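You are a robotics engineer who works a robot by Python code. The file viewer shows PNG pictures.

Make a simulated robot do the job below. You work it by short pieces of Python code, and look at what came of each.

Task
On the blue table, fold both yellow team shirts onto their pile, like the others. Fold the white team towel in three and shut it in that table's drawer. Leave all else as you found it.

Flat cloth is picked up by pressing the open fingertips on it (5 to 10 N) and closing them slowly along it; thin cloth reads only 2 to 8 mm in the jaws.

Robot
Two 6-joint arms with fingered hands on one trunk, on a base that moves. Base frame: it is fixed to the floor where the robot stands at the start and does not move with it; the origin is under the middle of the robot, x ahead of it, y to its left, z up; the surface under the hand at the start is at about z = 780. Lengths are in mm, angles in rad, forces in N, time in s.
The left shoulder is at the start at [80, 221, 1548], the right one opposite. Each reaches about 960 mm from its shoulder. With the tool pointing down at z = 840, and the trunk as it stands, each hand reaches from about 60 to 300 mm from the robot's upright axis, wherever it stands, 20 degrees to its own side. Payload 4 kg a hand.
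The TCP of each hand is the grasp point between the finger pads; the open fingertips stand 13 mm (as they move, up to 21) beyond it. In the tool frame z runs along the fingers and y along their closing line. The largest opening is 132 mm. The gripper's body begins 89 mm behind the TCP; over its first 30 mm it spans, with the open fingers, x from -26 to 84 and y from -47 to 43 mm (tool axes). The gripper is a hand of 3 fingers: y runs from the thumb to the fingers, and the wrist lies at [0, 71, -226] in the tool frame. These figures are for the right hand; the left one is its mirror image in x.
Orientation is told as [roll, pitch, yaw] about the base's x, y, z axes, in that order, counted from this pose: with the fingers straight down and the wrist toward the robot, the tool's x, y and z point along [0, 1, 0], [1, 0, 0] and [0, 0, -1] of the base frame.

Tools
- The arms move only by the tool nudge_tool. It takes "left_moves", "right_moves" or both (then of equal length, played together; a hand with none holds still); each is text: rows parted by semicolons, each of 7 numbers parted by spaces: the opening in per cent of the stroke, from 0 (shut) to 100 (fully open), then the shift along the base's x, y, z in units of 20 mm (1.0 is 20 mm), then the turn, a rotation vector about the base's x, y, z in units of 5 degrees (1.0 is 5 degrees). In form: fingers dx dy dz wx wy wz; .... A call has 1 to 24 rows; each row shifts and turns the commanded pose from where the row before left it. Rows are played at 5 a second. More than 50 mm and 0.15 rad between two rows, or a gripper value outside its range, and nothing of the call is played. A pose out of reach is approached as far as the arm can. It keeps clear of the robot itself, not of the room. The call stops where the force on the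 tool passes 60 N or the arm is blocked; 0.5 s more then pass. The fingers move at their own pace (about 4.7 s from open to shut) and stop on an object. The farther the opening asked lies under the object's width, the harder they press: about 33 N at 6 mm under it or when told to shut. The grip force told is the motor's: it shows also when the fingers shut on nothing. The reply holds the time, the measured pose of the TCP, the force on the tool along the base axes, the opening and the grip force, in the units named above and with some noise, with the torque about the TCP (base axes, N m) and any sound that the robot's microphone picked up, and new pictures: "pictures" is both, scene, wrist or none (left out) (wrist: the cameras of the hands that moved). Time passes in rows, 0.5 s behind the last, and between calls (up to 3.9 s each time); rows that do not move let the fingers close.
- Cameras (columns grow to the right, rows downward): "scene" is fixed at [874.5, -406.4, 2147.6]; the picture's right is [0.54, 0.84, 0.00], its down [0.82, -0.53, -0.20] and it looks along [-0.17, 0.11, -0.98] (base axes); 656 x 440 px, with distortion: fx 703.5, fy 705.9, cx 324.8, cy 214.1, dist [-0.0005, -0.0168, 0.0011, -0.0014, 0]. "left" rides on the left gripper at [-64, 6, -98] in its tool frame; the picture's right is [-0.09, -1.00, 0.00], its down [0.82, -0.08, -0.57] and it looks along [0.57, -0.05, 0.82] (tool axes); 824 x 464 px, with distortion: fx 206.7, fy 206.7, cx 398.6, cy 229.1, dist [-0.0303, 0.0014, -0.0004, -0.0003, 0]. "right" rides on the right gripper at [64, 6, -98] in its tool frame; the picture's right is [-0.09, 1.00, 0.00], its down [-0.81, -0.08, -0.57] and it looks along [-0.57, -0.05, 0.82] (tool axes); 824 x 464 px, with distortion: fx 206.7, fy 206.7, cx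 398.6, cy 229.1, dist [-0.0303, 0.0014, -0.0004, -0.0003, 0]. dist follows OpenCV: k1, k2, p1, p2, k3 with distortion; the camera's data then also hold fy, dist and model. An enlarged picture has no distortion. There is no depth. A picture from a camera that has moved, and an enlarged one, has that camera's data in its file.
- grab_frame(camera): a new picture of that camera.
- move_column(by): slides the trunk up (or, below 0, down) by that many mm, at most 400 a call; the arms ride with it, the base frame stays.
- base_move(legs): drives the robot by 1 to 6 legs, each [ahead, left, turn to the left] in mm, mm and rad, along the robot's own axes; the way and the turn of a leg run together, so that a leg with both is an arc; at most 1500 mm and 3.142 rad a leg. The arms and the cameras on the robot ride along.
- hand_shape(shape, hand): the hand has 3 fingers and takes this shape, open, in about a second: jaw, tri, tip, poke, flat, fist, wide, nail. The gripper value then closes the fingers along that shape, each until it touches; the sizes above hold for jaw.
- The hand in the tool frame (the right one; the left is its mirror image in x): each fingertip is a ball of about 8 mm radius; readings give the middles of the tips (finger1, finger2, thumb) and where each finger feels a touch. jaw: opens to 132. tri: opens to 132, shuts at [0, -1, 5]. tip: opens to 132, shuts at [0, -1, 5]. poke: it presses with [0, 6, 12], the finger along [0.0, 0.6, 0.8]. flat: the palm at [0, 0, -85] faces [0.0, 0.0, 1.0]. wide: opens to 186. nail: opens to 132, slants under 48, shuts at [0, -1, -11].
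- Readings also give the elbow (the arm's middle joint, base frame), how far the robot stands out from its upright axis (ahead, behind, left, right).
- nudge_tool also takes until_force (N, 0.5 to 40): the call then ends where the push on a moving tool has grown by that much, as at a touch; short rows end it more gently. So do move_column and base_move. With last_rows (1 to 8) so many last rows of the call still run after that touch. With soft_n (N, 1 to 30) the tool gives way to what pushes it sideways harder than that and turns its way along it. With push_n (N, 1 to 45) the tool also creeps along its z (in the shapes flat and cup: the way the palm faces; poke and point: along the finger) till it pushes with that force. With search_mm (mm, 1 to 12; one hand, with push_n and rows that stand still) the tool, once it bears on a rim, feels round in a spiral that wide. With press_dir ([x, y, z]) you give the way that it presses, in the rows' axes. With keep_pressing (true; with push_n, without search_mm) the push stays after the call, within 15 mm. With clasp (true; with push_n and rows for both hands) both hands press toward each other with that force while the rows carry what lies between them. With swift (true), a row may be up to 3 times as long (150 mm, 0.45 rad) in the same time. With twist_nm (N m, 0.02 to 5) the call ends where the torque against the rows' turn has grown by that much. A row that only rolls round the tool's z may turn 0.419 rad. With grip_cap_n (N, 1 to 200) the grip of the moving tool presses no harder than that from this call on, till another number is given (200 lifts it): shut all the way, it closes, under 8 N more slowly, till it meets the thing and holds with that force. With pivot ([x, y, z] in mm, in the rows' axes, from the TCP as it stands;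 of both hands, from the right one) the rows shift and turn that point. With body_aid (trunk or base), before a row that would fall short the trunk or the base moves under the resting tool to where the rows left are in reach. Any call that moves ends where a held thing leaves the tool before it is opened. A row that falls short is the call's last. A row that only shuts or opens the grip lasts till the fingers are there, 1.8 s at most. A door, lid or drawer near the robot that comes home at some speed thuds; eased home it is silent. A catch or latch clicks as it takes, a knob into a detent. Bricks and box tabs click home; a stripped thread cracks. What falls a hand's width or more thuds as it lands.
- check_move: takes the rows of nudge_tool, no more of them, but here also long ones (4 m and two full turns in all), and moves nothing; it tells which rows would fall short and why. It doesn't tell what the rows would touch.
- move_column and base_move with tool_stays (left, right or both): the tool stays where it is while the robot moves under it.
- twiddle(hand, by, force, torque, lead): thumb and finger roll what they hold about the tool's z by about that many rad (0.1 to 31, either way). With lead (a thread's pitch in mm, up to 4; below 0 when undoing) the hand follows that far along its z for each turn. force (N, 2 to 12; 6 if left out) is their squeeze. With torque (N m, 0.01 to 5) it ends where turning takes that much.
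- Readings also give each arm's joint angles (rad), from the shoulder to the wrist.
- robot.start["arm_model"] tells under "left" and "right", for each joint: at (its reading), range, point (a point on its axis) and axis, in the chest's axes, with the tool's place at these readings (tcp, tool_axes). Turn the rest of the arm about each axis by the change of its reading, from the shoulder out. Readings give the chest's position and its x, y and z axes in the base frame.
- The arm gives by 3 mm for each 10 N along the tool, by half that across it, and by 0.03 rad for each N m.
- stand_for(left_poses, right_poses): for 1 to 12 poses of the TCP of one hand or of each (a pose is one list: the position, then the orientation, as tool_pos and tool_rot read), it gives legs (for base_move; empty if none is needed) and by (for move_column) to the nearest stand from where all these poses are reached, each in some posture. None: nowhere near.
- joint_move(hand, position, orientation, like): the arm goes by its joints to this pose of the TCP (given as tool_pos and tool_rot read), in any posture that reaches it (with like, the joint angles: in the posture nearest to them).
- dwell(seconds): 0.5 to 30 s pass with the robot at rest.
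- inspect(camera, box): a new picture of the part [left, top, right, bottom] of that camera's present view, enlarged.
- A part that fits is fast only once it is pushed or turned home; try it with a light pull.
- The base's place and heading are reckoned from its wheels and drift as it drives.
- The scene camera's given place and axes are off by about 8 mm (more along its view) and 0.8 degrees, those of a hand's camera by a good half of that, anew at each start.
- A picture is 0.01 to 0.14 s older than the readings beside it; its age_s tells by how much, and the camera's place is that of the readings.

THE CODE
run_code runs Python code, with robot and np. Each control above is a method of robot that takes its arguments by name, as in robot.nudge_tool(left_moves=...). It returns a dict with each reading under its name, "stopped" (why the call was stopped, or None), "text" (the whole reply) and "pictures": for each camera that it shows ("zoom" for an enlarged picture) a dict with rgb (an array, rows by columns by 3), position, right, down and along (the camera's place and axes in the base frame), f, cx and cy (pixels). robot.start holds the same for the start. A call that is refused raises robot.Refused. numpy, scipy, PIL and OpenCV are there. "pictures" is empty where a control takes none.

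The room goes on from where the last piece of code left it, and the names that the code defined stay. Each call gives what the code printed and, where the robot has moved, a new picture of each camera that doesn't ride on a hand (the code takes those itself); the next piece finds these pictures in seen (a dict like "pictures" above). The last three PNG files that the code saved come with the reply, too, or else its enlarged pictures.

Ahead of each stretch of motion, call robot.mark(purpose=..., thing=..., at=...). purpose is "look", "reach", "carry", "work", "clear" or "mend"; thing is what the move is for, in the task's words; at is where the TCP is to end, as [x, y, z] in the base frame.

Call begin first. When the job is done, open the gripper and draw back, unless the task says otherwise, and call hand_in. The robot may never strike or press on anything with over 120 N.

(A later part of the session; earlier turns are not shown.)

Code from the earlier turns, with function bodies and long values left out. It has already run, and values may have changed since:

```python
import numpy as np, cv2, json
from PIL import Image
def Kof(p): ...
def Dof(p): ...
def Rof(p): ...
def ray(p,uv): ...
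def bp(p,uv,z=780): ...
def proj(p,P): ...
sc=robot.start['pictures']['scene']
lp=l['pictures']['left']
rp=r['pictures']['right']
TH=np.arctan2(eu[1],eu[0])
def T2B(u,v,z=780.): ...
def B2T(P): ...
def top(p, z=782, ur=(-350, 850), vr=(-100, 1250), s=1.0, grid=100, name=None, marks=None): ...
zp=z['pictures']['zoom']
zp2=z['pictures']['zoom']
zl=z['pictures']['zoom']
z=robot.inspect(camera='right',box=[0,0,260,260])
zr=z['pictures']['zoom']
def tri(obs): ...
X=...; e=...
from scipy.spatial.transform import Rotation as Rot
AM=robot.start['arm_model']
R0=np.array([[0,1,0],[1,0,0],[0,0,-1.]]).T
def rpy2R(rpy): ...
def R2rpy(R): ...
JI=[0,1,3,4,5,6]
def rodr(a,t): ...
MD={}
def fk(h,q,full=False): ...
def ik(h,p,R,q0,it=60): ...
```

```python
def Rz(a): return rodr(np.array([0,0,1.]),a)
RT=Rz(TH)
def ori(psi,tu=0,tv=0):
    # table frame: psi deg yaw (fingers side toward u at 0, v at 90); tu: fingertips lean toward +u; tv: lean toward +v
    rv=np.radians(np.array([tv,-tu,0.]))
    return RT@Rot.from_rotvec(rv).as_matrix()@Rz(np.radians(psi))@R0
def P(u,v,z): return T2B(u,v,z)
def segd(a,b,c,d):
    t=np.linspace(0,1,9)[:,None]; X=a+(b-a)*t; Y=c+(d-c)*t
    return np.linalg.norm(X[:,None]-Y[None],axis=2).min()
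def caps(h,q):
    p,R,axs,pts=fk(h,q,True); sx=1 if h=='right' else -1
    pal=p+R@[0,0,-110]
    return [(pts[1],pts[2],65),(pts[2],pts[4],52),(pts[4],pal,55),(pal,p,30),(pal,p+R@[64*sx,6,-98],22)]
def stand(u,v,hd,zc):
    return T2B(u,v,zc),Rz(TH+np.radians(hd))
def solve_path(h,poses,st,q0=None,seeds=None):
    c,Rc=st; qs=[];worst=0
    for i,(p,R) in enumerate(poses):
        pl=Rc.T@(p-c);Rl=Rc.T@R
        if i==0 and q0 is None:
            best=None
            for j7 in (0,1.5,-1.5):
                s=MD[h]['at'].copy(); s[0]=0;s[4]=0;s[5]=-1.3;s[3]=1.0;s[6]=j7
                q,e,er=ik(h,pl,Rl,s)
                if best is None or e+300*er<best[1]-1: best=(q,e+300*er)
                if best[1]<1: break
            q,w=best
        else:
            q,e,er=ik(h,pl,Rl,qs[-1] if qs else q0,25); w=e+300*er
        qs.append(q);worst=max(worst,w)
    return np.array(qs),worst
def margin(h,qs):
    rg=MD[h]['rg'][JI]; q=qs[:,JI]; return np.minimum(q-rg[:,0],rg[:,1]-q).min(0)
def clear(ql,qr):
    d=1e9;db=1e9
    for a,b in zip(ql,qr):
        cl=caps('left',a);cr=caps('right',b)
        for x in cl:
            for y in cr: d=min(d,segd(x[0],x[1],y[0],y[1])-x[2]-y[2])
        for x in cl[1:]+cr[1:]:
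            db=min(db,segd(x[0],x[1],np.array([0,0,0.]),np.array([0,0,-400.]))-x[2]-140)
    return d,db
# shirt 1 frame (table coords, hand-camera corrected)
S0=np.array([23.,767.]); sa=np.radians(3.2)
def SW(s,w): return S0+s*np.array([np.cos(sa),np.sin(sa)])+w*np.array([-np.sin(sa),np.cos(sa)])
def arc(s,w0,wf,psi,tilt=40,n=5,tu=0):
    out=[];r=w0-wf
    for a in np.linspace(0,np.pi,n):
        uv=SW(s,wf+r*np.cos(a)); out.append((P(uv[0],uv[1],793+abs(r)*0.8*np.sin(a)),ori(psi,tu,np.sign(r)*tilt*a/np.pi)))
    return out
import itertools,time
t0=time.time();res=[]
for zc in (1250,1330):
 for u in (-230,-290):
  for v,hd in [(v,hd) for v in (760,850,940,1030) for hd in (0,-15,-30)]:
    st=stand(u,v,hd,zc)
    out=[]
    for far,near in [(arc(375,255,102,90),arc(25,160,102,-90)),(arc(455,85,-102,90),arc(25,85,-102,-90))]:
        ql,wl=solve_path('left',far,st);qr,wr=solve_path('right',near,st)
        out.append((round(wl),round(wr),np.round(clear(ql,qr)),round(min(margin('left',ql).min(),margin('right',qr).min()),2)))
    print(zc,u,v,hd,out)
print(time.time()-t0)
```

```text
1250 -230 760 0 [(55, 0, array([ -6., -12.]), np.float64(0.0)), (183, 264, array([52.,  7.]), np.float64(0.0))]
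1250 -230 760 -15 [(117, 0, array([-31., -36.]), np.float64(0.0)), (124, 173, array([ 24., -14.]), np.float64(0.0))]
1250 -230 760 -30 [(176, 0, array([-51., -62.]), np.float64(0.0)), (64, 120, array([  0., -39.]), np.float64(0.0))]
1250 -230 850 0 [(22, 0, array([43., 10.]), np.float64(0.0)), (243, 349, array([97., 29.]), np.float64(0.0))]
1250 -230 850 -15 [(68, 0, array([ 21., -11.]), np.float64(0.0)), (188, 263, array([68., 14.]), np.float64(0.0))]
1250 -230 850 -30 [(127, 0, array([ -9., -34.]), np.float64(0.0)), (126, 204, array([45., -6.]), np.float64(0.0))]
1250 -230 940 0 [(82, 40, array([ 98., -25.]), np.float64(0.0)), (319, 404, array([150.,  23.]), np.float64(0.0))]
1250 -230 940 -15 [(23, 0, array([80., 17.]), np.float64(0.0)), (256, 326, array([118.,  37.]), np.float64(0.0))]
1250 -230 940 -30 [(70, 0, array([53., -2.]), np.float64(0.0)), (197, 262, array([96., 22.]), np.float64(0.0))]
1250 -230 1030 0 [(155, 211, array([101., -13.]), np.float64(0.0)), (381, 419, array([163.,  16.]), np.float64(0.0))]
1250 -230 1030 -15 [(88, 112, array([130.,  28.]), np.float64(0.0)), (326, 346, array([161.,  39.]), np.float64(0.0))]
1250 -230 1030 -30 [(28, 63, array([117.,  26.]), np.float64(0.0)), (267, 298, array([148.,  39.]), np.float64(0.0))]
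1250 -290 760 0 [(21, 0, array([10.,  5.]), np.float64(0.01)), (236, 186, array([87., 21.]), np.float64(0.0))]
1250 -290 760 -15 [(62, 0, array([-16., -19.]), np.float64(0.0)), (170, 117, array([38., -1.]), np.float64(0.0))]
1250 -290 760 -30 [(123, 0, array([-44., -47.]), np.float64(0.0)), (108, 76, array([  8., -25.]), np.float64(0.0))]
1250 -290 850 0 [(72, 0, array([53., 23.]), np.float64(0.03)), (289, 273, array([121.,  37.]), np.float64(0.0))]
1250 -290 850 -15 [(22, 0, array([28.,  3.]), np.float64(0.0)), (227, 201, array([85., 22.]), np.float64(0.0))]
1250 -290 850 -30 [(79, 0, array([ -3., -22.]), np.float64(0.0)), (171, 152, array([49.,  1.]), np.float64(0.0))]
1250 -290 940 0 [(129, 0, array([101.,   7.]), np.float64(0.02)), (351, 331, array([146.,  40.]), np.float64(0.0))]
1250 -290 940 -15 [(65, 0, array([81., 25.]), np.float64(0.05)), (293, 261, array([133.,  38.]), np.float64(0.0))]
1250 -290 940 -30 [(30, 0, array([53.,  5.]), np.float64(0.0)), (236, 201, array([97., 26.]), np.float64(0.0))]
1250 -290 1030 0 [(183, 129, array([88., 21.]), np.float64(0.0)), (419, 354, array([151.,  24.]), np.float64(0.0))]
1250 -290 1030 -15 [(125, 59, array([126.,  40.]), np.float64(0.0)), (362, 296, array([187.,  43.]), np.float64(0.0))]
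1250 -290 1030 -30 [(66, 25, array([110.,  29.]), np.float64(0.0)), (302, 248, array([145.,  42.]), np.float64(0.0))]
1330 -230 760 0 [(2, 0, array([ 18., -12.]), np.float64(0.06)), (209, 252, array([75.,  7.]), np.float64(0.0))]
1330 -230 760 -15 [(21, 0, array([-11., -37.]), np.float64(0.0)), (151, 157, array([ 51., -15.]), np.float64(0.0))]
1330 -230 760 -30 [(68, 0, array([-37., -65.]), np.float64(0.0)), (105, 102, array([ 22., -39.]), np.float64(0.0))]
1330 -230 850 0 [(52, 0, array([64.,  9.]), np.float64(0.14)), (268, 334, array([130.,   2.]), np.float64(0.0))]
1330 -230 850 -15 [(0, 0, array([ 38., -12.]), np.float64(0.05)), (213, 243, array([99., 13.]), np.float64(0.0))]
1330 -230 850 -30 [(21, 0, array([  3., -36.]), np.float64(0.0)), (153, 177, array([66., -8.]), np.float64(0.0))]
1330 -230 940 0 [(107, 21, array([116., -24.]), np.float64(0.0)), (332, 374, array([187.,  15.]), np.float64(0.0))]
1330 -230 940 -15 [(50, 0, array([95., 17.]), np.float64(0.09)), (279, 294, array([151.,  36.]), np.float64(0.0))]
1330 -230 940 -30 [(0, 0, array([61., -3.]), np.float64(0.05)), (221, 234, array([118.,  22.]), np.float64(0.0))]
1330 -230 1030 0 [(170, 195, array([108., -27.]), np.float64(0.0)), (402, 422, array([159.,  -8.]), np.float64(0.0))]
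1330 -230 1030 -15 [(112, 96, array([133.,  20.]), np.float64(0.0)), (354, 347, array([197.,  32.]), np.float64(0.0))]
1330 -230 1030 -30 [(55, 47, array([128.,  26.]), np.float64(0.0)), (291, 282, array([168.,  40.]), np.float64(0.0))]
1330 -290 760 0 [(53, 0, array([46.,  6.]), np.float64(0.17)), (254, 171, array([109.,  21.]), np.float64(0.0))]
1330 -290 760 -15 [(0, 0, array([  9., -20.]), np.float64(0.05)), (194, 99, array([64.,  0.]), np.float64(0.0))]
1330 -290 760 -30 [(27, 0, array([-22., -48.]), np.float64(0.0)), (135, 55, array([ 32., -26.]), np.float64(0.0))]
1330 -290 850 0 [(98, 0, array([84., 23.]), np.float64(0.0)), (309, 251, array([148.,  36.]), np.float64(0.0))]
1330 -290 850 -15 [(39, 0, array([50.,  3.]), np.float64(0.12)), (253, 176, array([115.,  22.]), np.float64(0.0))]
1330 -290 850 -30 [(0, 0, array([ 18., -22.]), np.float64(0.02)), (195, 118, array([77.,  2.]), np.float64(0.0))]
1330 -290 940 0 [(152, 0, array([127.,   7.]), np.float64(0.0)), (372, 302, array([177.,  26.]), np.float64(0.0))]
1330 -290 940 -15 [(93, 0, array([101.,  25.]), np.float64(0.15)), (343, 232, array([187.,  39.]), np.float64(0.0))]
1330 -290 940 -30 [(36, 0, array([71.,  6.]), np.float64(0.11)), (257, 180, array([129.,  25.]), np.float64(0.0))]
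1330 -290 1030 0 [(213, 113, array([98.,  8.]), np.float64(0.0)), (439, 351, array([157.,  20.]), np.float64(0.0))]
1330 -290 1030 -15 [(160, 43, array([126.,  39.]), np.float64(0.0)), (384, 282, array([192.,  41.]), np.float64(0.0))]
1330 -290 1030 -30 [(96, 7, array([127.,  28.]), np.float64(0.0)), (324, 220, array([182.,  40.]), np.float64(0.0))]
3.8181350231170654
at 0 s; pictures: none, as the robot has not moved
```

```python
def colclear(u,v,hd):
    # distance of the column footprint from the drawer box and the table top
    c,s=np.cos(np.radians(hd)),np.sin(np.radians(hd))
    pts=np.array([[x,y] for x in np.linspace(-265,-80,5) for y in np.linspace(-130,130,7)])
    U=u+pts[:,0]*c-pts[:,1]*s;V=v+pts[:,0]*s+pts[:,1]*c
    def bd(u0,u1,v0,v1): return np.hypot(np.maximum(0,np.maximum(u0-U,U-u1)),np.maximum(0,np.maximum(v0-V,V-v1))).min()
    return min(bd(-410,0,50,460),bd(0,720,0,1130))
def scan(fars,nears,hands=('left','right'),zs=(1250,1330,1400),us=(-200,-250,-300,-350),vs=range(550,1001,75),hds=(30,15,0,-15,-30),n=12):
    res=[]
    for zc,u,v,hd in itertools.product(zs,us,vs,hds):
        if colclear(u,v,hd)<40: continue
        st=stand(u,v,hd,zc)
        F=[(k,)+solve_path(hands[0],f,st) for k,f in fars.items()];F=[f for f in F if f[2]<1.5]
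        if not F: continue
        N=[(k,)+solve_path(hands[1],f,st) for k,f in nears.items()];N=[f for f in N if f[2]<1.5]
        for f in F:
            for g in N:
                ql,qr=(f[1],g[1]) if hands[0]=='left' else (g[1],f[1])
                d,db=clear(ql,qr); ml=margin('left',ql);mr=margin('right',qr)
                m=min(ml.min(),mr.min(),ml[2]-.25,mr[2]-.25)
                res.append((round(min(d,db+35,m*300)),zc,u,v,hd,f[0],g[0],round(d),round(db),round(m,2)))
    res.sort(key=lambda x:-x[0])
    for r_ in res[:n]: print(r_)
t0=time.time()
print('fold1')
scan({(p,t):arc(375,255,102,p,tu=t) for p in (90,-90) for t in (0,15)},{(p,t):arc(25,160,102,p,tu=t) for p in (90,-90) for t in (0,)},vs=range(700,1001,75),hds=(15,0,-15,-30),zs=(1280,1360))
print('fold2',time.time()-t0)
scan({(p,t):arc(450,85,-102,p,tu=t) for p in (90,-90) for t in (0,15)},{(p,t):arc(25,85,-102,p,tu=t) for p in (90,-90) for t in (0,)},vs=range(550,851,75),hds=(0,-15,-30),zs=(1280,1360))
print(time.time()-t0)
```

```text
fold1
(37, 1280, -300, 925, -30, (90, 15), (-90, 0), 47, 2, np.float64(0.14))
(33, 1360, -250, 775, 0, (90, 15), (-90, 0), 33, -2, np.float64(0.14))
(31, 1360, -250, 925, -30, (90, 15), (-90, 0), 66, -4, np.float64(0.21))
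(29, 1360, -250, 850, -15, (90, 15), (-90, 0), 48, -6, np.float64(0.3))
(26, 1280, -250, 925, -30, (90, 15), (-90, 0), 42, -5, np.float64(0.09))
(26, 1280, -300, 850, -15, (90, 15), (-90, 0), 26, 5, np.float64(0.17))
(22, 1280, -250, 850, -15, (90, 15), (-90, 0), 22, -5, np.float64(0.1))
(20, 1360, -200, 925, -30, (90, 0), (-90, 0), 58, -15, np.float64(0.09))
(20, 1360, -200, 925, -30, (90, 15), (-90, 0), 60, -15, np.float64(0.18))
(18, 1280, -250, 925, -15, (90, 15), (-90, 0), 71, 16, np.float64(0.06))
(18, 1360, -300, 775, -15, (90, 15), (-90, 0), 18, -14, np.float64(0.28))
(15, 1360, -200, 775, 0, (90, 15), (-90, 0), 20, -20, np.float64(0.17))
fold2 15.156121969223022
(-69, 1360, -200, 625, -30, (90, 15), (-90, 0), -69, -90, np.float64(0.1))
(-71, 1360, -250, 625, -30, (90, 15), (-90, 0), -71, -74, np.float64(0.14))
(-80, 1280, -300, 625, -30, (90, 15), (-90, 0), -80, -60, np.float64(0.12))
(-85, 1280, -250, 625, -30, (90, 15), (-90, 0), -85, -71, np.float64(0.04))
24.973995208740234
at 0 s; pictures: none, as the robot has not moved
```

```python
def roll(s,psi,tu,shift=230,tilt=35):
    out=[]
    for w,z,t,sh in [(85,793,0,0),(20,910,tilt*.4,0),(-289,800,tilt,shift)]:
        uv=SW(s,w); out.append((P(uv[0],uv[1]+sh,z),ori(psi,tu,t)))
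    return out
t0=time.time()
scan({(90,t):arc(375,255,102,90,tu=t,tilt=35)+roll(445,90,t) for t in (10,20)},{(-90,t):arc(25,160,102,-90,tu=t,tilt=35,n=5)+roll(25,-90,t) for t in (0,-10)},vs=range(790,961,40),hds=(-10,-20,-30,-40),zs=(1300,1360),us=(-210,-250,-290),n=15)
print(time.time()-t0)
```

```text
(25, 1360, -250, 830, -20, (90, 20), (-90, -10), 37, -10, np.float64(0.15))
(22, 1360, -290, 790, -20, (90, 20), (-90, -10), 23, -13, np.float64(0.1))
(20, 1360, -250, 870, -30, (90, 10), (-90, -10), 31, -15, np.float64(0.07))
(20, 1360, -250, 870, -30, (90, 20), (-90, -10), 41, -15, np.float64(0.07))
(17, 1300, -290, 830, -20, (90, 20), (-90, -10), 17, -2, np.float64(0.11))
(17, 1360, -210, 790, -10, (90, 20), (-90, -10), 25, -14, np.float64(0.06))
(16, 1360, -210, 790, -10, (90, 10), (-90, -10), 16, -14, np.float64(0.06))
(16, 1360, -210, 830, -20, (90, 10), (-90, -10), 21, -19, np.float64(0.12))
(16, 1360, -210, 830, -20, (90, 20), (-90, -10), 31, -19, np.float64(0.12))
(16, 1360, -250, 830, -20, (90, 20), (-90, 0), 28, -19, np.float64(0.13))
(15, 1300, -250, 830, -20, (90, 20), (-90, -10), 15, -10, np.float64(0.11))
(15, 1300, -290, 870, -30, (90, 20), (-90, 0), 15, -16, np.float64(0.11))
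(15, 1360, -290, 830, -30, (90, 20), (-90, -10), 22, -20, np.float64(0.18))
(15, 1360, -290, 910, -40, (90, 20), (-90, 0), 39, -20, np.float64(0.1))
(13, 1300, -290, 830, -20, (90, 20), (-90, 0), 13, -10, np.float64(0.12))
5.228015184402466
at 0 s; pictures: none, as the robot has not moved
```

```python
ST=dict(robot.start)
def cur(h): return np.array(ST[h+'_tool_pos'],float),rpy2R(ST[h+'_tool_rot'])
def rowtxt(g,dp,dw): return '%.1f %.3f %.3f %.3f %.3f %.3f %.3f'%(g,*(np.array(dp)/20),*(np.degrees(dw)/5))
def rows_from(p,R,poses,g=100):
    out=[]
    for q,Q in poses:
        out.append(rowtxt(g,q-p,Rot.from_matrix(Q@R.T).as_rotvec()));p,R=q,Q
    return '; '.join(out)
def rel(poses,st):
    c,Rc=st; c0=np.array(ST['chest position']); Rc0=np.array(ST['chest axes']).T
    return [(c0+Rc0@(Rc.T@(p-c)),Rc0@Rc.T@R) for p,R in poses]
st=stand(-250,830,-20,1360)
far=arc(375,255,102,90,tu=15,tilt=35)+roll(445,90,15); near=arc(25,160,102,-90,tilt=35)+roll(25,-90,0)
c=robot.check_move(left_moves=rows_from(*cur('left'),rel(far,st)),right_moves=rows_from(*cur('right'),rel(near,st)))
print(c)
```

```text
{'stopped': None, 'text': 'left hand would fall short: row 1 (row 1: joint 5 at its end (1 is at the shoulder); short by 178.0 mm and 1.536 rad; another posture of the arm reaches the last pose; with body_aid the robot looks for a place from which the rows are in reach)\nright hand would fall short: row 1, 2, 3, 4, 5, 6, 7, 8 (row 1: joint 5 at its end (1 is at the shoulder); short by 697.0 mm and 1.204 rad; another posture of the arm reaches the last pose; with body_aid the robot looks for a place from which the rows are in reach)\nleft fingertips at the last pose, as now bent (base frame): [[708.0, 221.0, 1028.0], [686.0, 215.0, 1023.0], [749.0, 107.0, 941.0]]\nright fingertips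 at the last pose, as now bent (base frame): [[369.0, -56.0, 941.0], [346.0, -64.0, 941.0], [317.0, 55.0, 1028.0]]', 'left hand would fall short': 'row 1 (row 1: joint 5 at its end (1 is at the shoulder); short by 178.0 mm and 1.536 rad; another posture of the arm reaches the last pose; with body_aid the robot looks for a place from which the rows are in reach)', 'right hand would fall short': 'row 1, 2, 3, 4, 5, 6, 7, 8 (row 1: joint 5 at its end (1 is at the shoulder); short by 697.0 mm and 1.204 rad; another posture of the arm reaches the last pose; with body_aid the robot looks for a place from which the rows are in reach)', 'left fingertips at the last pose, as now bent (base frame)': [[708.0, 221.0, 1028.0], [686.0, 215.0, 1023.0], [749.0, 107.0, 941.0]], 'right fingertips at the last pose, as now bent (base frame)': [[369.0, -56.0, 941.0], [346.0, -64.0, 941.0], [317.0, 55.0, 1028.0]], 'pictures': {}}
at 0 s; pictures: scene
```

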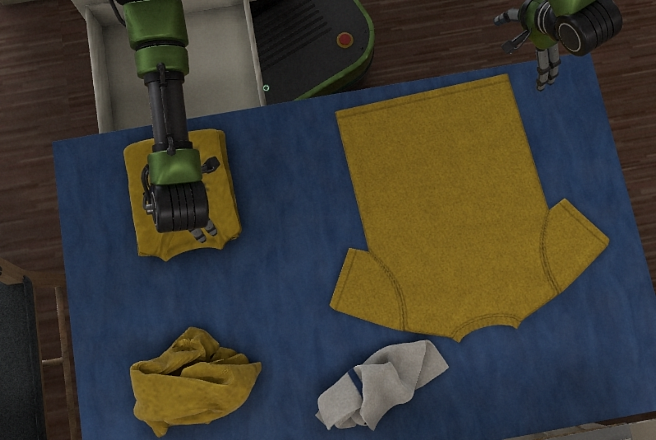

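```python
def curst(): return np.array(ST['chest position'],float),np.array(ST['chest axes'],float).T
def fkw(h,q,st=None):
    c,Rc=st or curst(); p,R=fk(h,q); return c+Rc@p,Rc@R
def jpath(h,q0,q1,n,st=None): return [fkw(h,q0+(q1-q0)*t,st) for t in np.linspace(0,1,n+1)[1:]]
def curq(h): return np.array(ST[h+'_joint angles'],float)
ql,wl=solve_path('left',far,st);qr,wr=solve_path('right',near,st)
np.set_printoptions(precision=2)
print(ql,wl,qr,wr)
L=jpath('left',curq('left'),ql[0],6)+rel(far,st); Rr=jpath('right',curq('right'),qr[0],6)+rel(near,st)
c=robot.check_move(left_moves=rows_from(*cur('left'),L),right_moves=rows_from(*cur('right'),Rr))
print(c['text'])
```

```text
[[ 0.58  0.16  0.    1.57  0.74 -1.64  1.33]
 [ 0.4   0.17  0.    1.82  0.57 -1.75  1.6 ]
 [ 0.07  0.26  0.    1.82  0.32 -1.74  1.86]
 [-0.19  0.39  0.    1.51  0.09 -1.58  2.04]
 [-0.31  0.52  0.    1.02 -0.07 -1.31  2.15]
 [ 0.22  0.36  0.    1.28  0.68 -1.35  1.55]
 [-0.    0.49  0.    1.45  0.35 -1.56  1.89]
 [-0.24  0.89  0.    0.37 -0.06 -1.02  2.09]] 0.39235521171191035 [[-1.08  0.03  0.    1.74  0.52 -1.3   2.28]
 [-0.97 -0.04  0.    1.88  0.69 -1.32  2.2 ]
 [-0.78 -0.14  0.    1.96  0.9  -1.36  2.03]
 [-0.58 -0.2   0.    1.91  1.13 -1.42  1.8 ]
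 [-0.44 -0.21  0.    1.75  1.31 -1.47  1.57]
 [-0.91 -0.08  0.    1.86  0.59 -1.4   2.14]
 [-0.57 -0.13  0.    2.19  0.92 -1.69  2.09]
 [-0.12 -0.14  0.    1.7   1.3  -1.79  1.51]] 0.32887257772265693
every row is in reach
left fingertips at the last pose, as now bent (base frame): [[708.0, 221.0, 1028.0], [686.0, 215.0, 1023.0], [749.0, 107.0, 941.0]]
right fingertips at the last pose, as now bent (base frame): [[369.0, -56.0, 941.0], [346.0, -64.0, 941.0], [316.0, 54.0, 1028.0]]
at 0 s; pictures: scene
```

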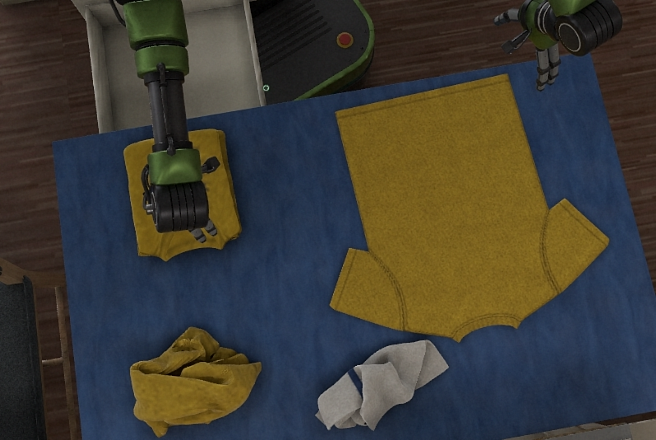

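```python
print('chair',B2T(bp(lp,[(600,235),(655,235),(560,275)],30)))
GR={'left':100.,'right':100.}
def upd(r):
    global ST
    for k,v in r.items():
        if k not in('pictures','text'): ST[k]=v
    return r
def show(r=None):
    for h in('left','right'):
        p,R=cur(h); Rt=RT.T@R
        print(h,'T',np.round(B2T(p),1),'z',np.round(Rt[:,2],2),'y',np.round(Rt[:,1],2),'F',ST[h+'_force'],'w',ST[h+'_gripper_width'],'ff',ST[h+'_finger_force'],'q',np.round(curq(h),2))
    x,y,hd=ST['robot x, y, heading']; print('robot',np.round(B2T([x,y,ST['chest position'][2]]),0),round(np.degrees(hd-TH),1),'t',ST['t'],'stopped',ST['stopped'])
    if r is not None:
        for k in r:
            if k not in robot.start and k!='pictures': print('  ',k,r[k])
def mkrows(h,poses,grips=None,start=None):
    p,R=start or cur(h); out=[]
    for i,(q,Q) in enumerate(poses):
        g=GR[h] if grips is None else (grips if np.isscalar(grips) else grips[i])
        out.append(rowtxt(g,q-p,Rot.from_matrix(Q@R.T).as_rotvec()));p,R=q,Q
    return out
def play(left=None,right=None,gl=None,gr=None,check=True,**kw):
    a={}
    if left is not None: a['left_moves']=mkrows('left',left,gl)
    if right is not None: a['right_moves']=mkrows('right',right,gr)
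    n=len(next(iter(a.values())))
    if check and n<=24:
        c=robot.check_move(**{k:'; '.join(v) for k,v in a.items()})
        if 'fall short' in c['text']:
            print(c['text']); raise RuntimeError('short')
    for i in range(0,n,24):
        r=upd(robot.nudge_tool(**{k:'; '.join(v[i:i+24]) for k,v in a.items()},**kw))
        for k,v in a.items(): GR[k[:-6]]=float(v[min(n,i+24)-1].split()[0])
        if r['stopped']: print('STOP',r['stopped']);break
    return r
def maxstep(h,poses):
    p,R=cur(h);a=b=0
    for q,Q in poses:
        a=max(a,np.linalg.norm(q-p));b=max(b,np.linalg.norm(Rot.from_matrix(Q@R.T).as_rotvec()));p,R=q,Q
    return a,b
def leg_to(u,v,hd):
    x,y,h0=ST['robot x, y, heading']; d=Rz(h0).T@(T2B(u,v,0)-np.array([x,y,0])); th=TH+np.radians(hd)-h0
    if abs(th)<1e-3: return [d[0],d[1],0.]
    V=np.array([[np.sin(th),-(1-np.cos(th))],[1-np.cos(th),np.sin(th)]])/th
    w=np.linalg.solve(V,d[:2]); return [float(w[0]),float(w[1]),float(th)]
up=lambda pr,dz:(pr[0]+[0,0,dz],pr[1])
qlh,_=solve_path('left',[up(far[0],70)],st,ql[0]);qrh,_=solve_path('right',[up(near[0],70)],st,qr[0])
L=jpath('left',curq('left'),qlh[0],20); Rr=jpath('right',curq('right'),qrh[0],20)
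print(maxstep('left',L),maxstep('right',Rr),min(p[2] for p,_ in L),min(p[2] for p,_ in Rr),leg_to(-250,830,-20))
```

```text
chair [[-1379.28   948.23    30.  ]
 [-1702.67   775.64    30.  ]
 [-1465.09  1300.2     30.  ]]
(np.float64(17.08138931666397), np.float64(0.10981183070992331)) (np.float64(54.634624844337374), np.float64(0.10905556085525672)) 910.4641178288733 912.0127022428362 [213.72726708041003, 329.36820061643203, -0.7453567450060242]
at 0 s; pictures: none, as the robot has not moved
```

```python
L=jpath('left',curq('left'),qlh[0],24); Rr=jpath('right',curq('right'),qrh[0],24)
robot.mark(purpose='reach',thing='flat yellow team shirt (left sleeve and hem corner)',at=[float(x) for x in far[0][0]])
g=np.linspace(100,30,25)[1:]
r=play(L,Rr,g,g); show(r)
r=upd(robot.base_move(legs=[leg_to(-250,830,-20)])); show(r)
```

```text
left T [-132.1 1091.6 1051.4] z [ 0.18  0.18 -0.97] y [-0.68  0.73  0.  ] F [0.4, 0.6, 0.1] w 38.9 ff 0.1 q [ 0.58  0.18  0.    1.76  0.76 -1.8   1.47]
right T [-304.2  774.4 1051.2] z [-0. -0. -1.] y [ 0.68 -0.73  0.  ] F [-0.7, -0.4, 0.3] w 38.9 ff 0.0 q [-1.08  0.06  0.    1.92  0.5  -1.48  2.39]
robot [-451.  503. 1548.] 22.7 t 6.3 stopped None
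   left joints allow a turn about the tool's z of [0.349, -1.396]
   right joints allow a turn about the tool's z of [0.524, -0.873]
left T [ 395.2 1032.3 1050.2] z [ 0.25  0.   -0.97] y [0.01 1.   0.  ] F [1.0, 0.6, 0.3] w 38.9 ff 0.0 q [ 0.58  0.17  0.    1.77  0.75 -1.8   1.48]
right T [  50.9  922.  1050.6] z [-0.01 -0.   -1.  ] y [-0.01 -1.    0.  ] F [-0.1, 0.5, -0.3] w 38.9 ff 0.1 q [-1.08  0.06  0.    1.93  0.5  -1.48  2.39]
robot [-245.  828. 1548.] -20.8 t 8.5 stopped None
at 9 s; pictures: scene
```

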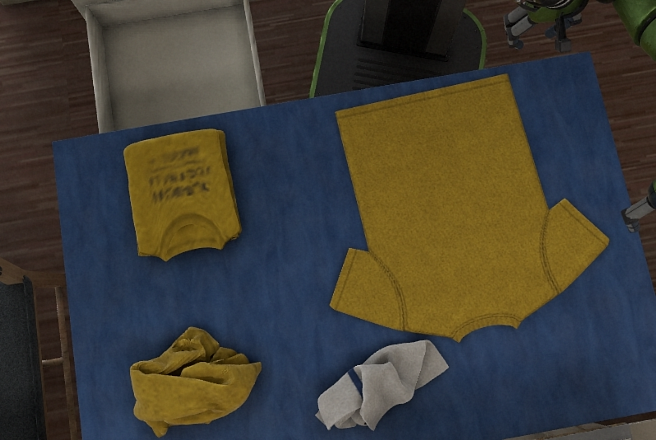

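```python
def grab(c):
    return robot.grab_frame(camera=c)['pictures'][c]
def zoom(c,box,name=None,up=1):
    p=robot.inspect(camera=c,box=[int(b) for b in box])['pictures']['zoom']
    if name:
        im=Image.fromarray(p['rgb'])
        if up!=1: im=im.resize((int(im.width*up),int(im.height*up)),Image.BICUBIC)
        im.save(name)
    return p
def stack(ims,name,ax=0):
    if ax==0:
        w=max(i.shape[1] for i in ims); ims=[np.pad(i,((0,4),(0,w-i.shape[1]),(0,0))) for i in ims]
    else:
        w=max(i.shape[0] for i in ims); ims=[np.pad(i,((0,w-i.shape[0]),(0,4),(0,0))) for i in ims]
    Image.fromarray(np.concatenate(ims,ax)).save(name)
lp1=grab('left');rp1=grab('right');sc1=grab('scene')
stack([lp1['rgb'],rp1['rgb']],'a.png')
stack([top(p,ur=(-100,750),vr=(400,1200),s=1.0) for p in (lp1,rp1)],'b.png',1)
zoom('scene',[110,115,255,275],'c.png',1.5)
```

```text
at 9 s; pictures: a.png, b.png, c.png
```

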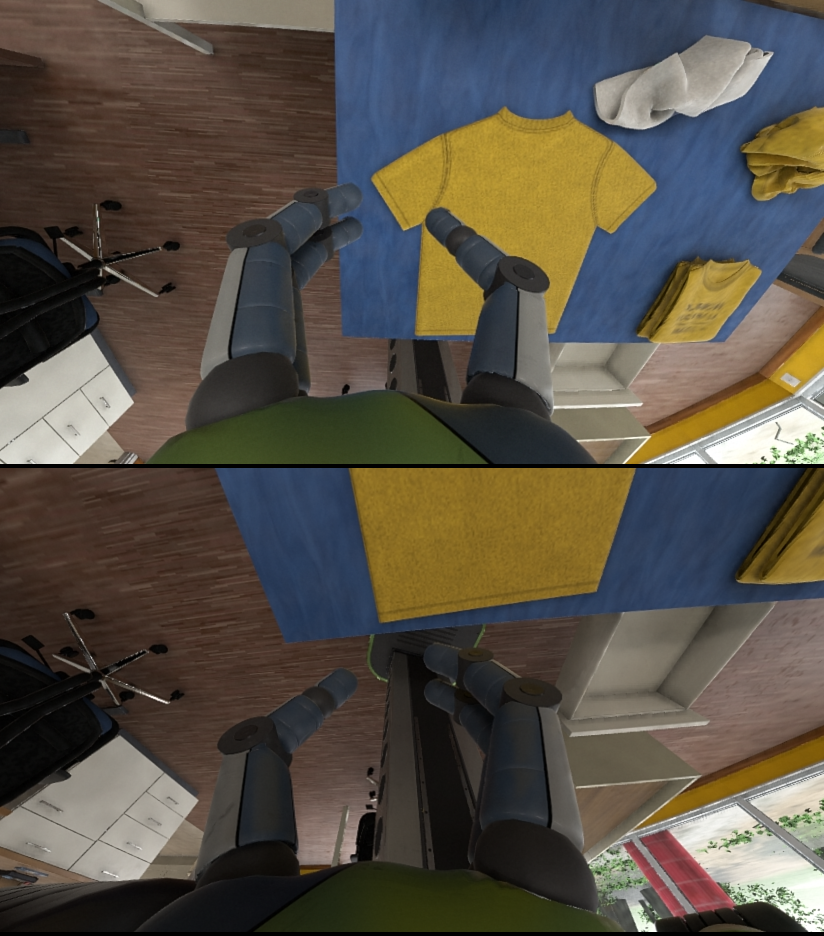

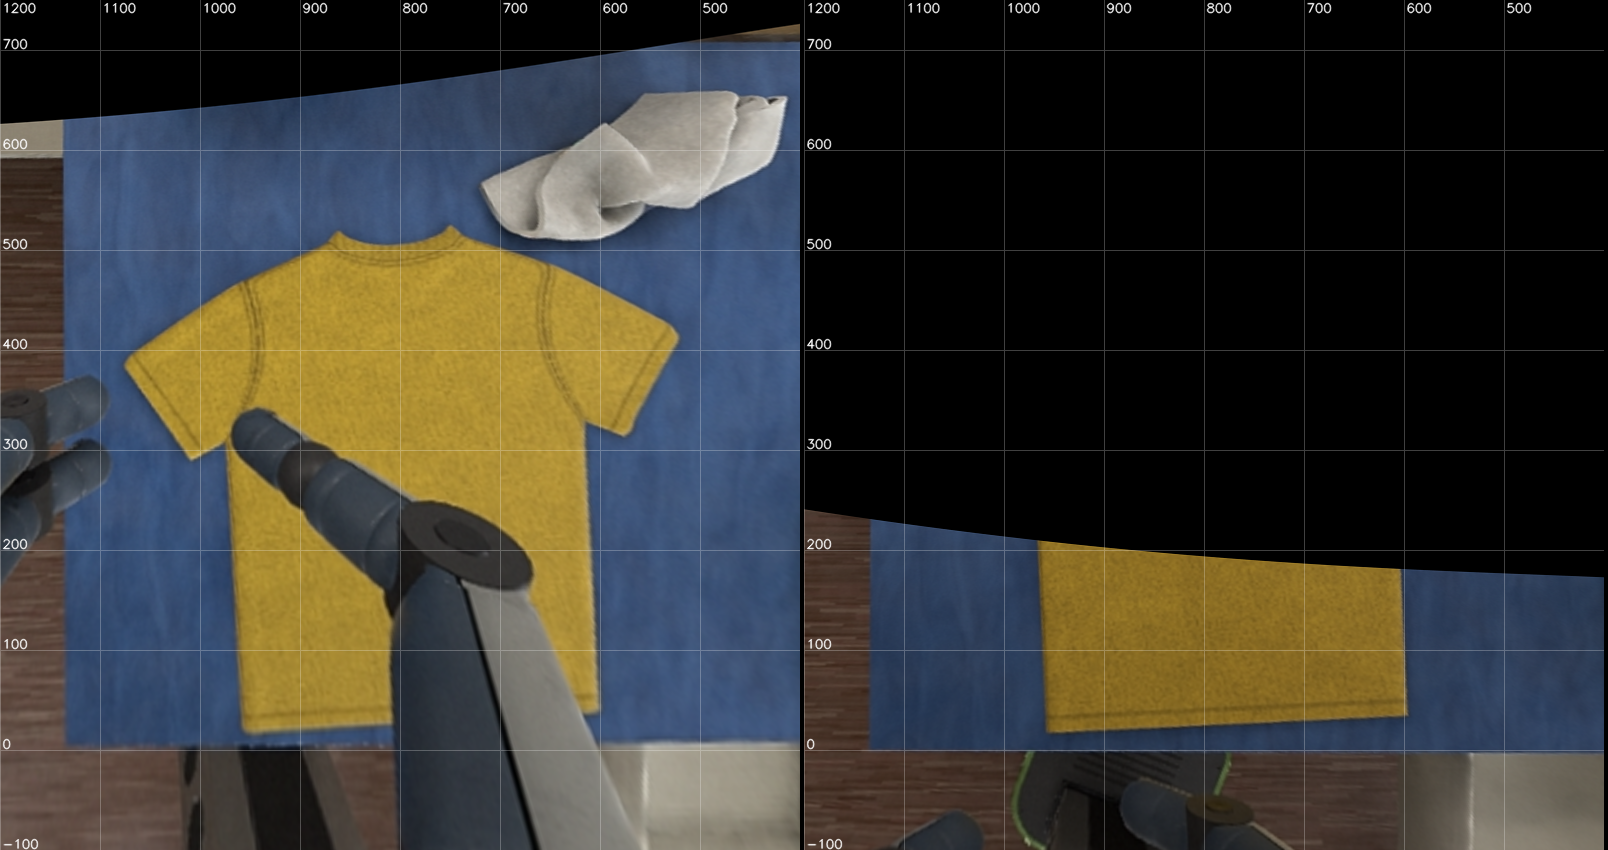

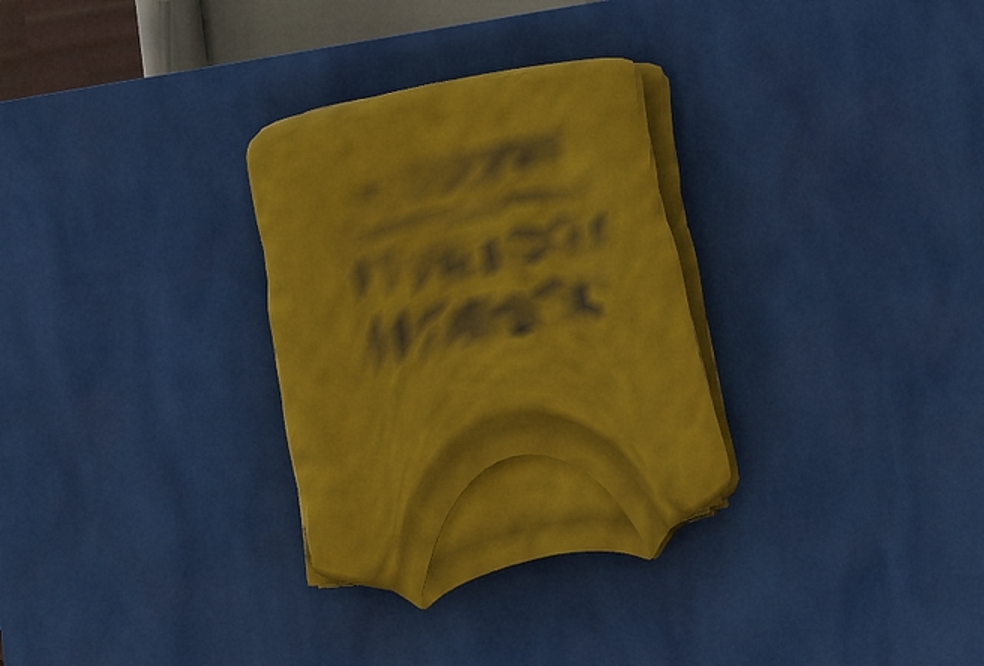

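```python
za=zoom('right',[500,110,824,400],'a.png',1.5)
zb=zoom('left',[520,320,760,464],'b.png',1.5)
zc_=zoom('left',[560,10,824,220],'c.png',1.5)
```

```text
at 9 s; pictures: a.png, b.png, c.png
```

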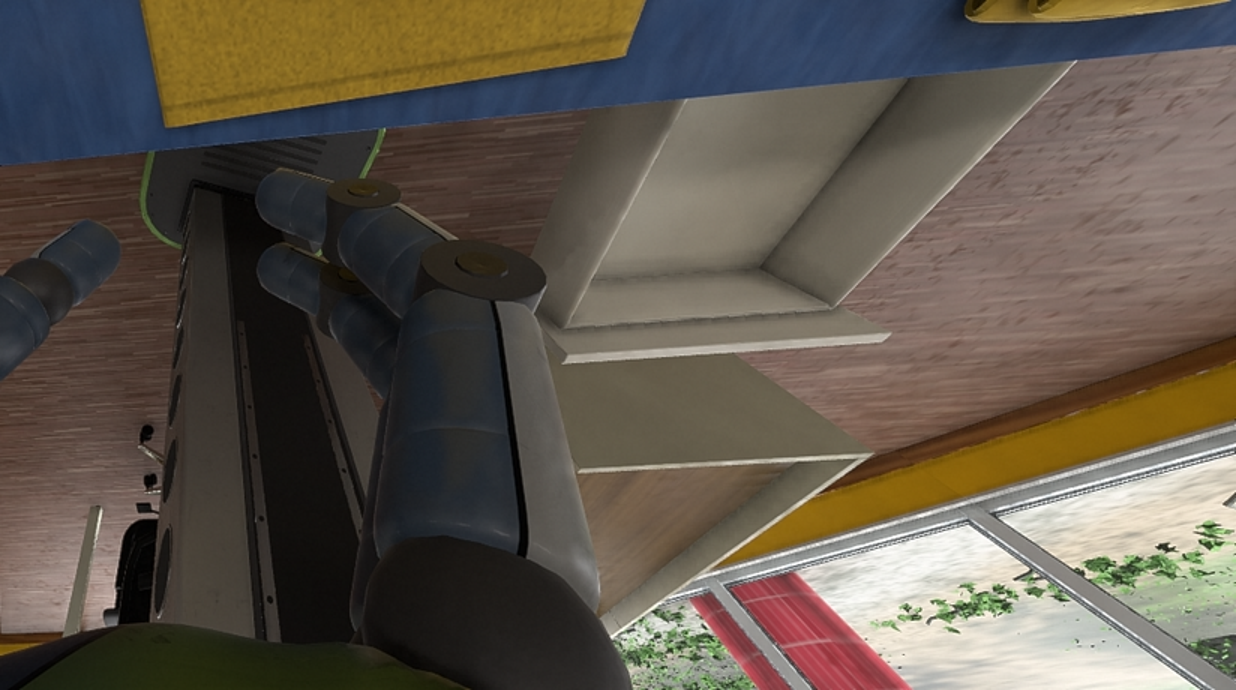

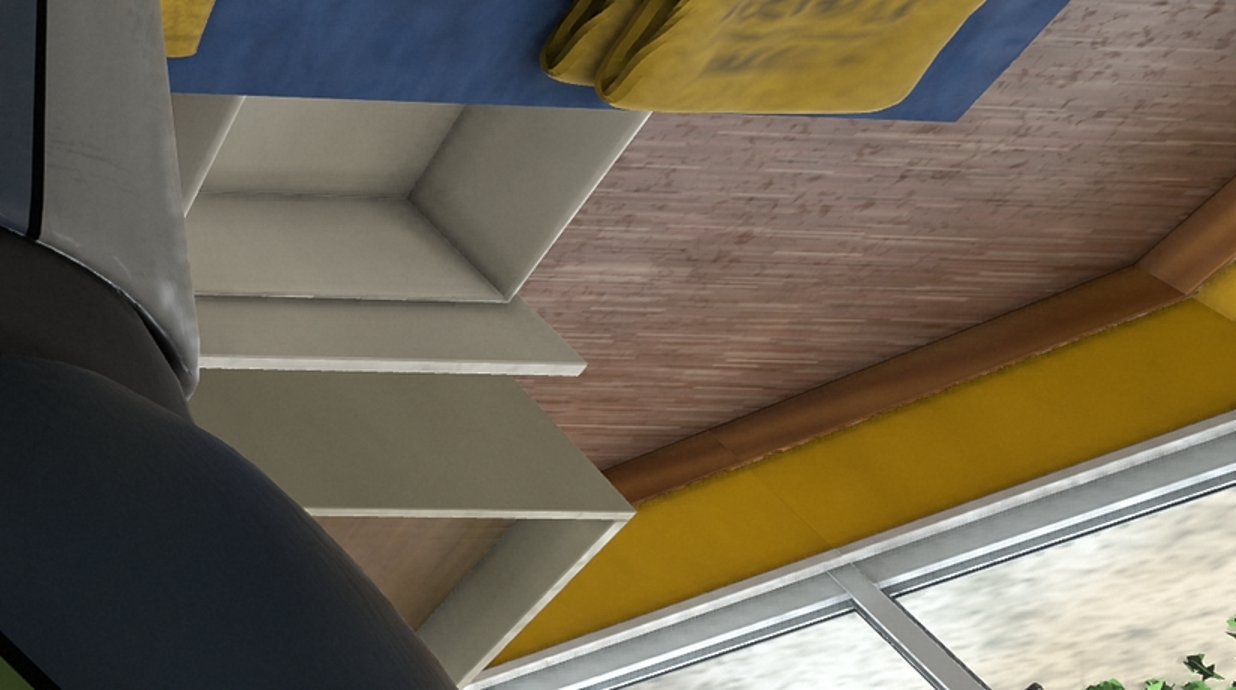

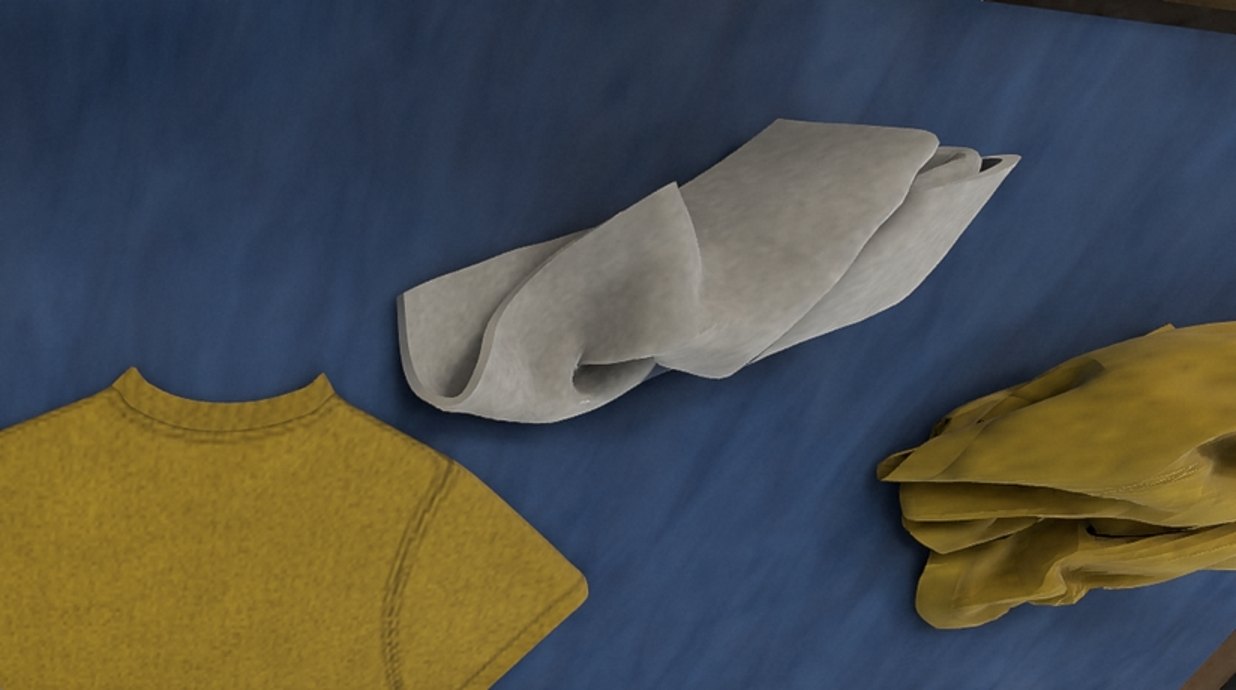

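```python
def T3(obs,name=''):
    X,e=tri(obs);print(name,B2T(X).round(1),e);return B2T(X)
d=lambda x,y:(x/1.5,y/1.5)
T3([(za,d(872,454)),(zb,d(635,512))],'furniture top corner')
T3([(za,d(891,335)),(zb,d(587,363))],'panel corner')
T3([(za,d(835,306)),(zb,d(510,301))],'drawer top corner')
T3([(za,d(762,268)),(zb,d(410,198))],'drawer floor corner')
T3([(za,d(626,56)),(zb,d(196,55))],'hem right')
T3([(zb,d(635,512)),(zr,(50,460))],'f')
print(B2T(bp(za,[d(577,469),d(872,454),d(612,635),d(735,354)],600)))
print(B2T(bp(za,[d(735,354)],0)),B2T(bp(zb,[d(515,375)],0)))
T3([(lp1,(415.5,335.5)),(rp1,(379.5,154.5))],'hem left')
T3([(lp1,(342.5,335.5)),(rp1,(286,174))],'table corner')
```

```text
furniture top corner [-902.4 -491.8  602.4] [0.4 0.4]
panel corner [-371.4   26.   723.7] [1.2 1.2]
drawer top corner [-343.3   76.7  689.6] [0.4 0.4]
drawer floor corner [-347.5   68.7  589.3] [0.6 0.6]
hem right [ 33.  591.4 777. ] [0.6 0.6]
f [-728.9 -293.   674.2] [0.4 0.4]
[[ -900.07   142.34   600.  ]
 [ -907.41  -498.89   600.  ]
 [-2153.74  -478.04   600.  ]
 [ -536.07     8.38   600.  ]]
[[-1249.81  -985.05     0.  ]] [[-1753.43 -1482.09     0.  ]]
hem left [ 19.  956.1 785.1] [0.7 0.7]
table corner [   1.  1134.5  779. ] [0.7 0.7]
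at 9 s; pictures: none, as the robot has not moved
```

```python
r=upd(robot.move_column(by=-188)); show(r)
lp2=grab('left');rp2=grab('right')
stack([lp2['rgb'],rp2['rgb']],'a.png')
stack([top(lp2,z=781,ur=(250,520),vr=(880,1150),s=2.5,grid=20),top(rp2,z=781,ur=(-60,210),vr=(800,1070),s=2.5,grid=20)],'b.png',1)
```

```text
left T [ 393.  1031.8  864.5] z [ 0.25  0.   -0.97] y [0.01 1.   0.  ] F [0.3, 0.1, 0.6] w 38.9 ff 0.1 q [ 0.58  0.18  0.    1.76  0.76 -1.8   1.48]
right T [ 48.9 921.5 864.3] z [-0. -0. -1.] y [-0.01 -1.    0.  ] F [-0.5, 0.3, -0.3] w 38.9 ff 0.1 q [-1.08  0.06  0.    1.92  0.5  -1.49  2.39]
robot [-245.  828. 1360.] -20.8 t 11.4 stopped None
at 11 s; pictures: scene, a.png, b.png
```

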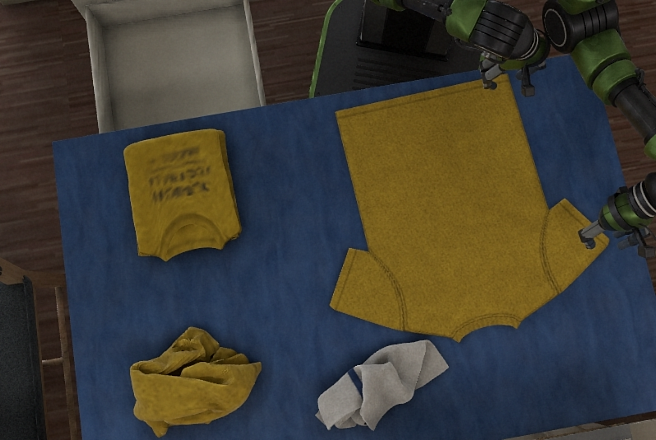

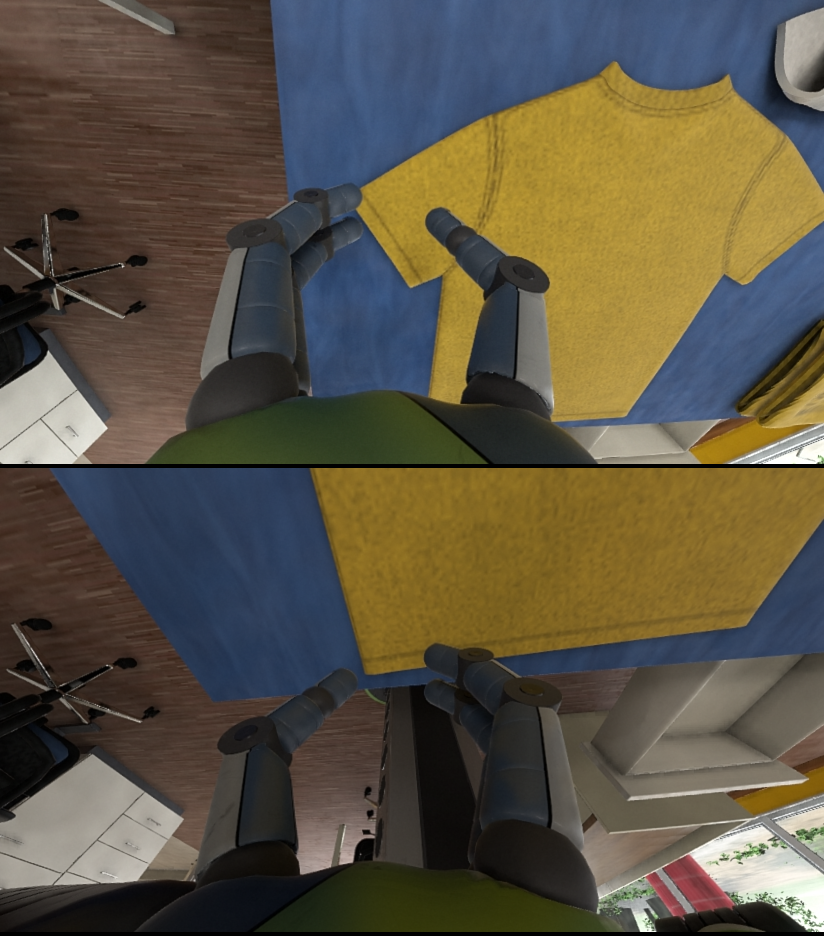

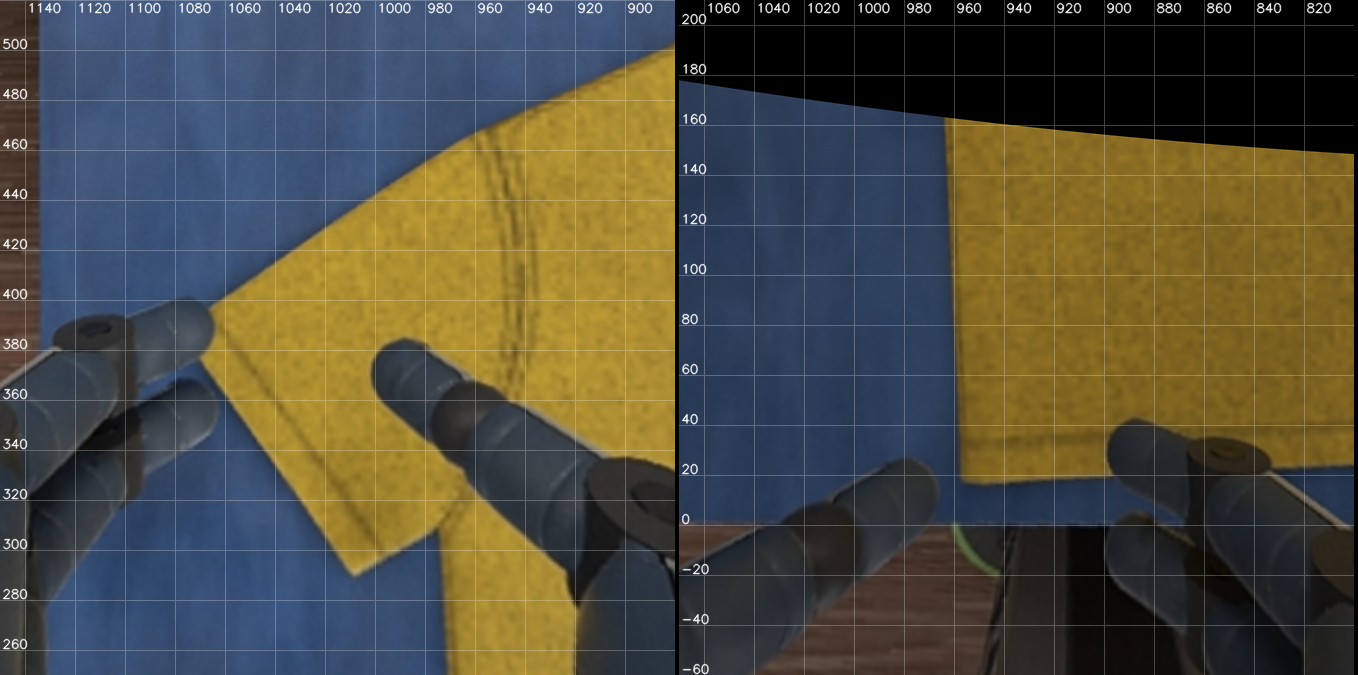

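```python
print(ST['left_fingertips'],ST['right_fingertips'])
def slerp(R1,R2,t): return Rot.from_rotvec(Rot.from_matrix(R2@R1.T).as_rotvec()*t).as_matrix()@R1
def line(a,b,n,ease=True):
    ts=np.linspace(0,1,n+1)[1:]
    if ease: ts=0.5*ts+0.5*(1-np.cos(np.pi*ts))/2
    return [(a[0]+(b[0]-a[0])*t,slerp(a[1],b[1],t)) for t in ts]
def tips(h):
    p,R=cur(h); return B2T(p+np.array(ST[h+'_fingertips'])@R.T)
for tu in (0,5,10):
    q,w=solve_path('left',[(P(380,1036,798),ori(93,tu))],curst(),curq('left'));print(tu,q,w)
```

```text
[[-12.5, 26.3, 5.2], [12.2, 27.0, 4.7], [0.2, -27.7, 3.7]] [[11.6, 28.3, 4.3], [-11.9, 27.9, 4.4], [0.3, -29.2, 4.1]]
0 [[ 0.57  0.26  0.    1.47  0.71 -1.79  1.55]] 0.29905150546603904
5 [[ 0.58  0.21  0.    1.53  0.72 -1.74  1.5 ]] 0.13215296709204172
10 [[ 0.59  0.16  0.    1.59  0.73 -1.69  1.45]] 0.08771928399015207
at 11 s; pictures: none, as the robot has not moved
```

```python
gL=(P(381,1035,799),ori(93,2)); gR=(P(43,927,799),ori(-87))
robot.mark(purpose='reach',thing='flat yellow team shirt (left sleeve and hem corner)',at=[float(x) for x in gL[0]])
r=play(line(cur('left'),gL,5),line(cur('right'),gR,5)); show(r)
def still(g,n): return '; '.join(['%.1f 0 0 0 0 0 0'%g]*n)
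r=upd(robot.nudge_tool(left_moves=still(30,5),right_moves=still(30,5),push_n=7)); show(r)
print(tips('left'),tips('right'))
def cams(name='a.png',box=None):
    global lpp,rpp
    lpp=grab('left');rpp=grab('right')
    if box is None: stack([lpp['rgb'],rpp['rgb']],name)
    else: stack([zoom('left',box)['rgb'],zoom('right',box)['rgb']],name)
cams(box=[270,130,530,280])
```

```text
left T [ 382.2 1035.5  798.2] z [ 0.03  0.   -1.  ] y [-0.05  1.    0.  ] F [0.3, 0.4, 0.4] w 38.9 ff 0.0 q [ 0.57  0.24  0.    1.5   0.71 -1.78  1.54]
right T [ 43.7 927.  797.7] z [ 0.  0. -1.] y [ 0.05 -1.    0.  ] F [-0.8, 0.3, -0.7] w 39.1 ff 0.0 q [-1.1   0.04  0.    1.76  0.54 -1.34  2.25]
robot [-245.  828. 1360.] -20.8 t 13.9 stopped None
   left joints allow a turn about the tool's z of [0.349, -1.396]
   right joints allow a turn about the tool's z of [0.524, -1.047]
left T [ 382.  1034.8  796.5] z [ 0.03  0.   -1.  ] y [-0.05  1.    0.  ] F [-0.1, 1.8, 8.4] w 38.0 ff 0.0 q [ 0.57  0.24  0.    1.49  0.7  -1.77  1.53]
right T [ 43.5 927.4 795.4] z [ 0. -0. -1.] y [ 0.05 -1.    0.  ] F [-1.6, -0.3, 7.1] w 39.6 ff 0.1 q [-1.1   0.04  0.    1.74  0.53 -1.34  2.25]
robot [-245.  828. 1360.] -20.8 t 15.6 stopped None
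   left_mean force [0.59, 1.46, 6.03]
   right_mean force [-1.33, -0.31, 6.09]
   left joints allow a turn about the tool's z of [0.349, -1.396]
   right joints allow a turn about the tool's z of [0.524, -1.047]
[[ 393.31 1061.78  791.82]
 [ 368.61 1061.18  791.46]
 [ 383.42 1007.18  792.71]] [[ 56.64 899.72 791.26]
 [ 33.16 898.85 791.12]
 [ 42.25 956.52 791.15]]
at 16 s; pictures: scene, a.png
```

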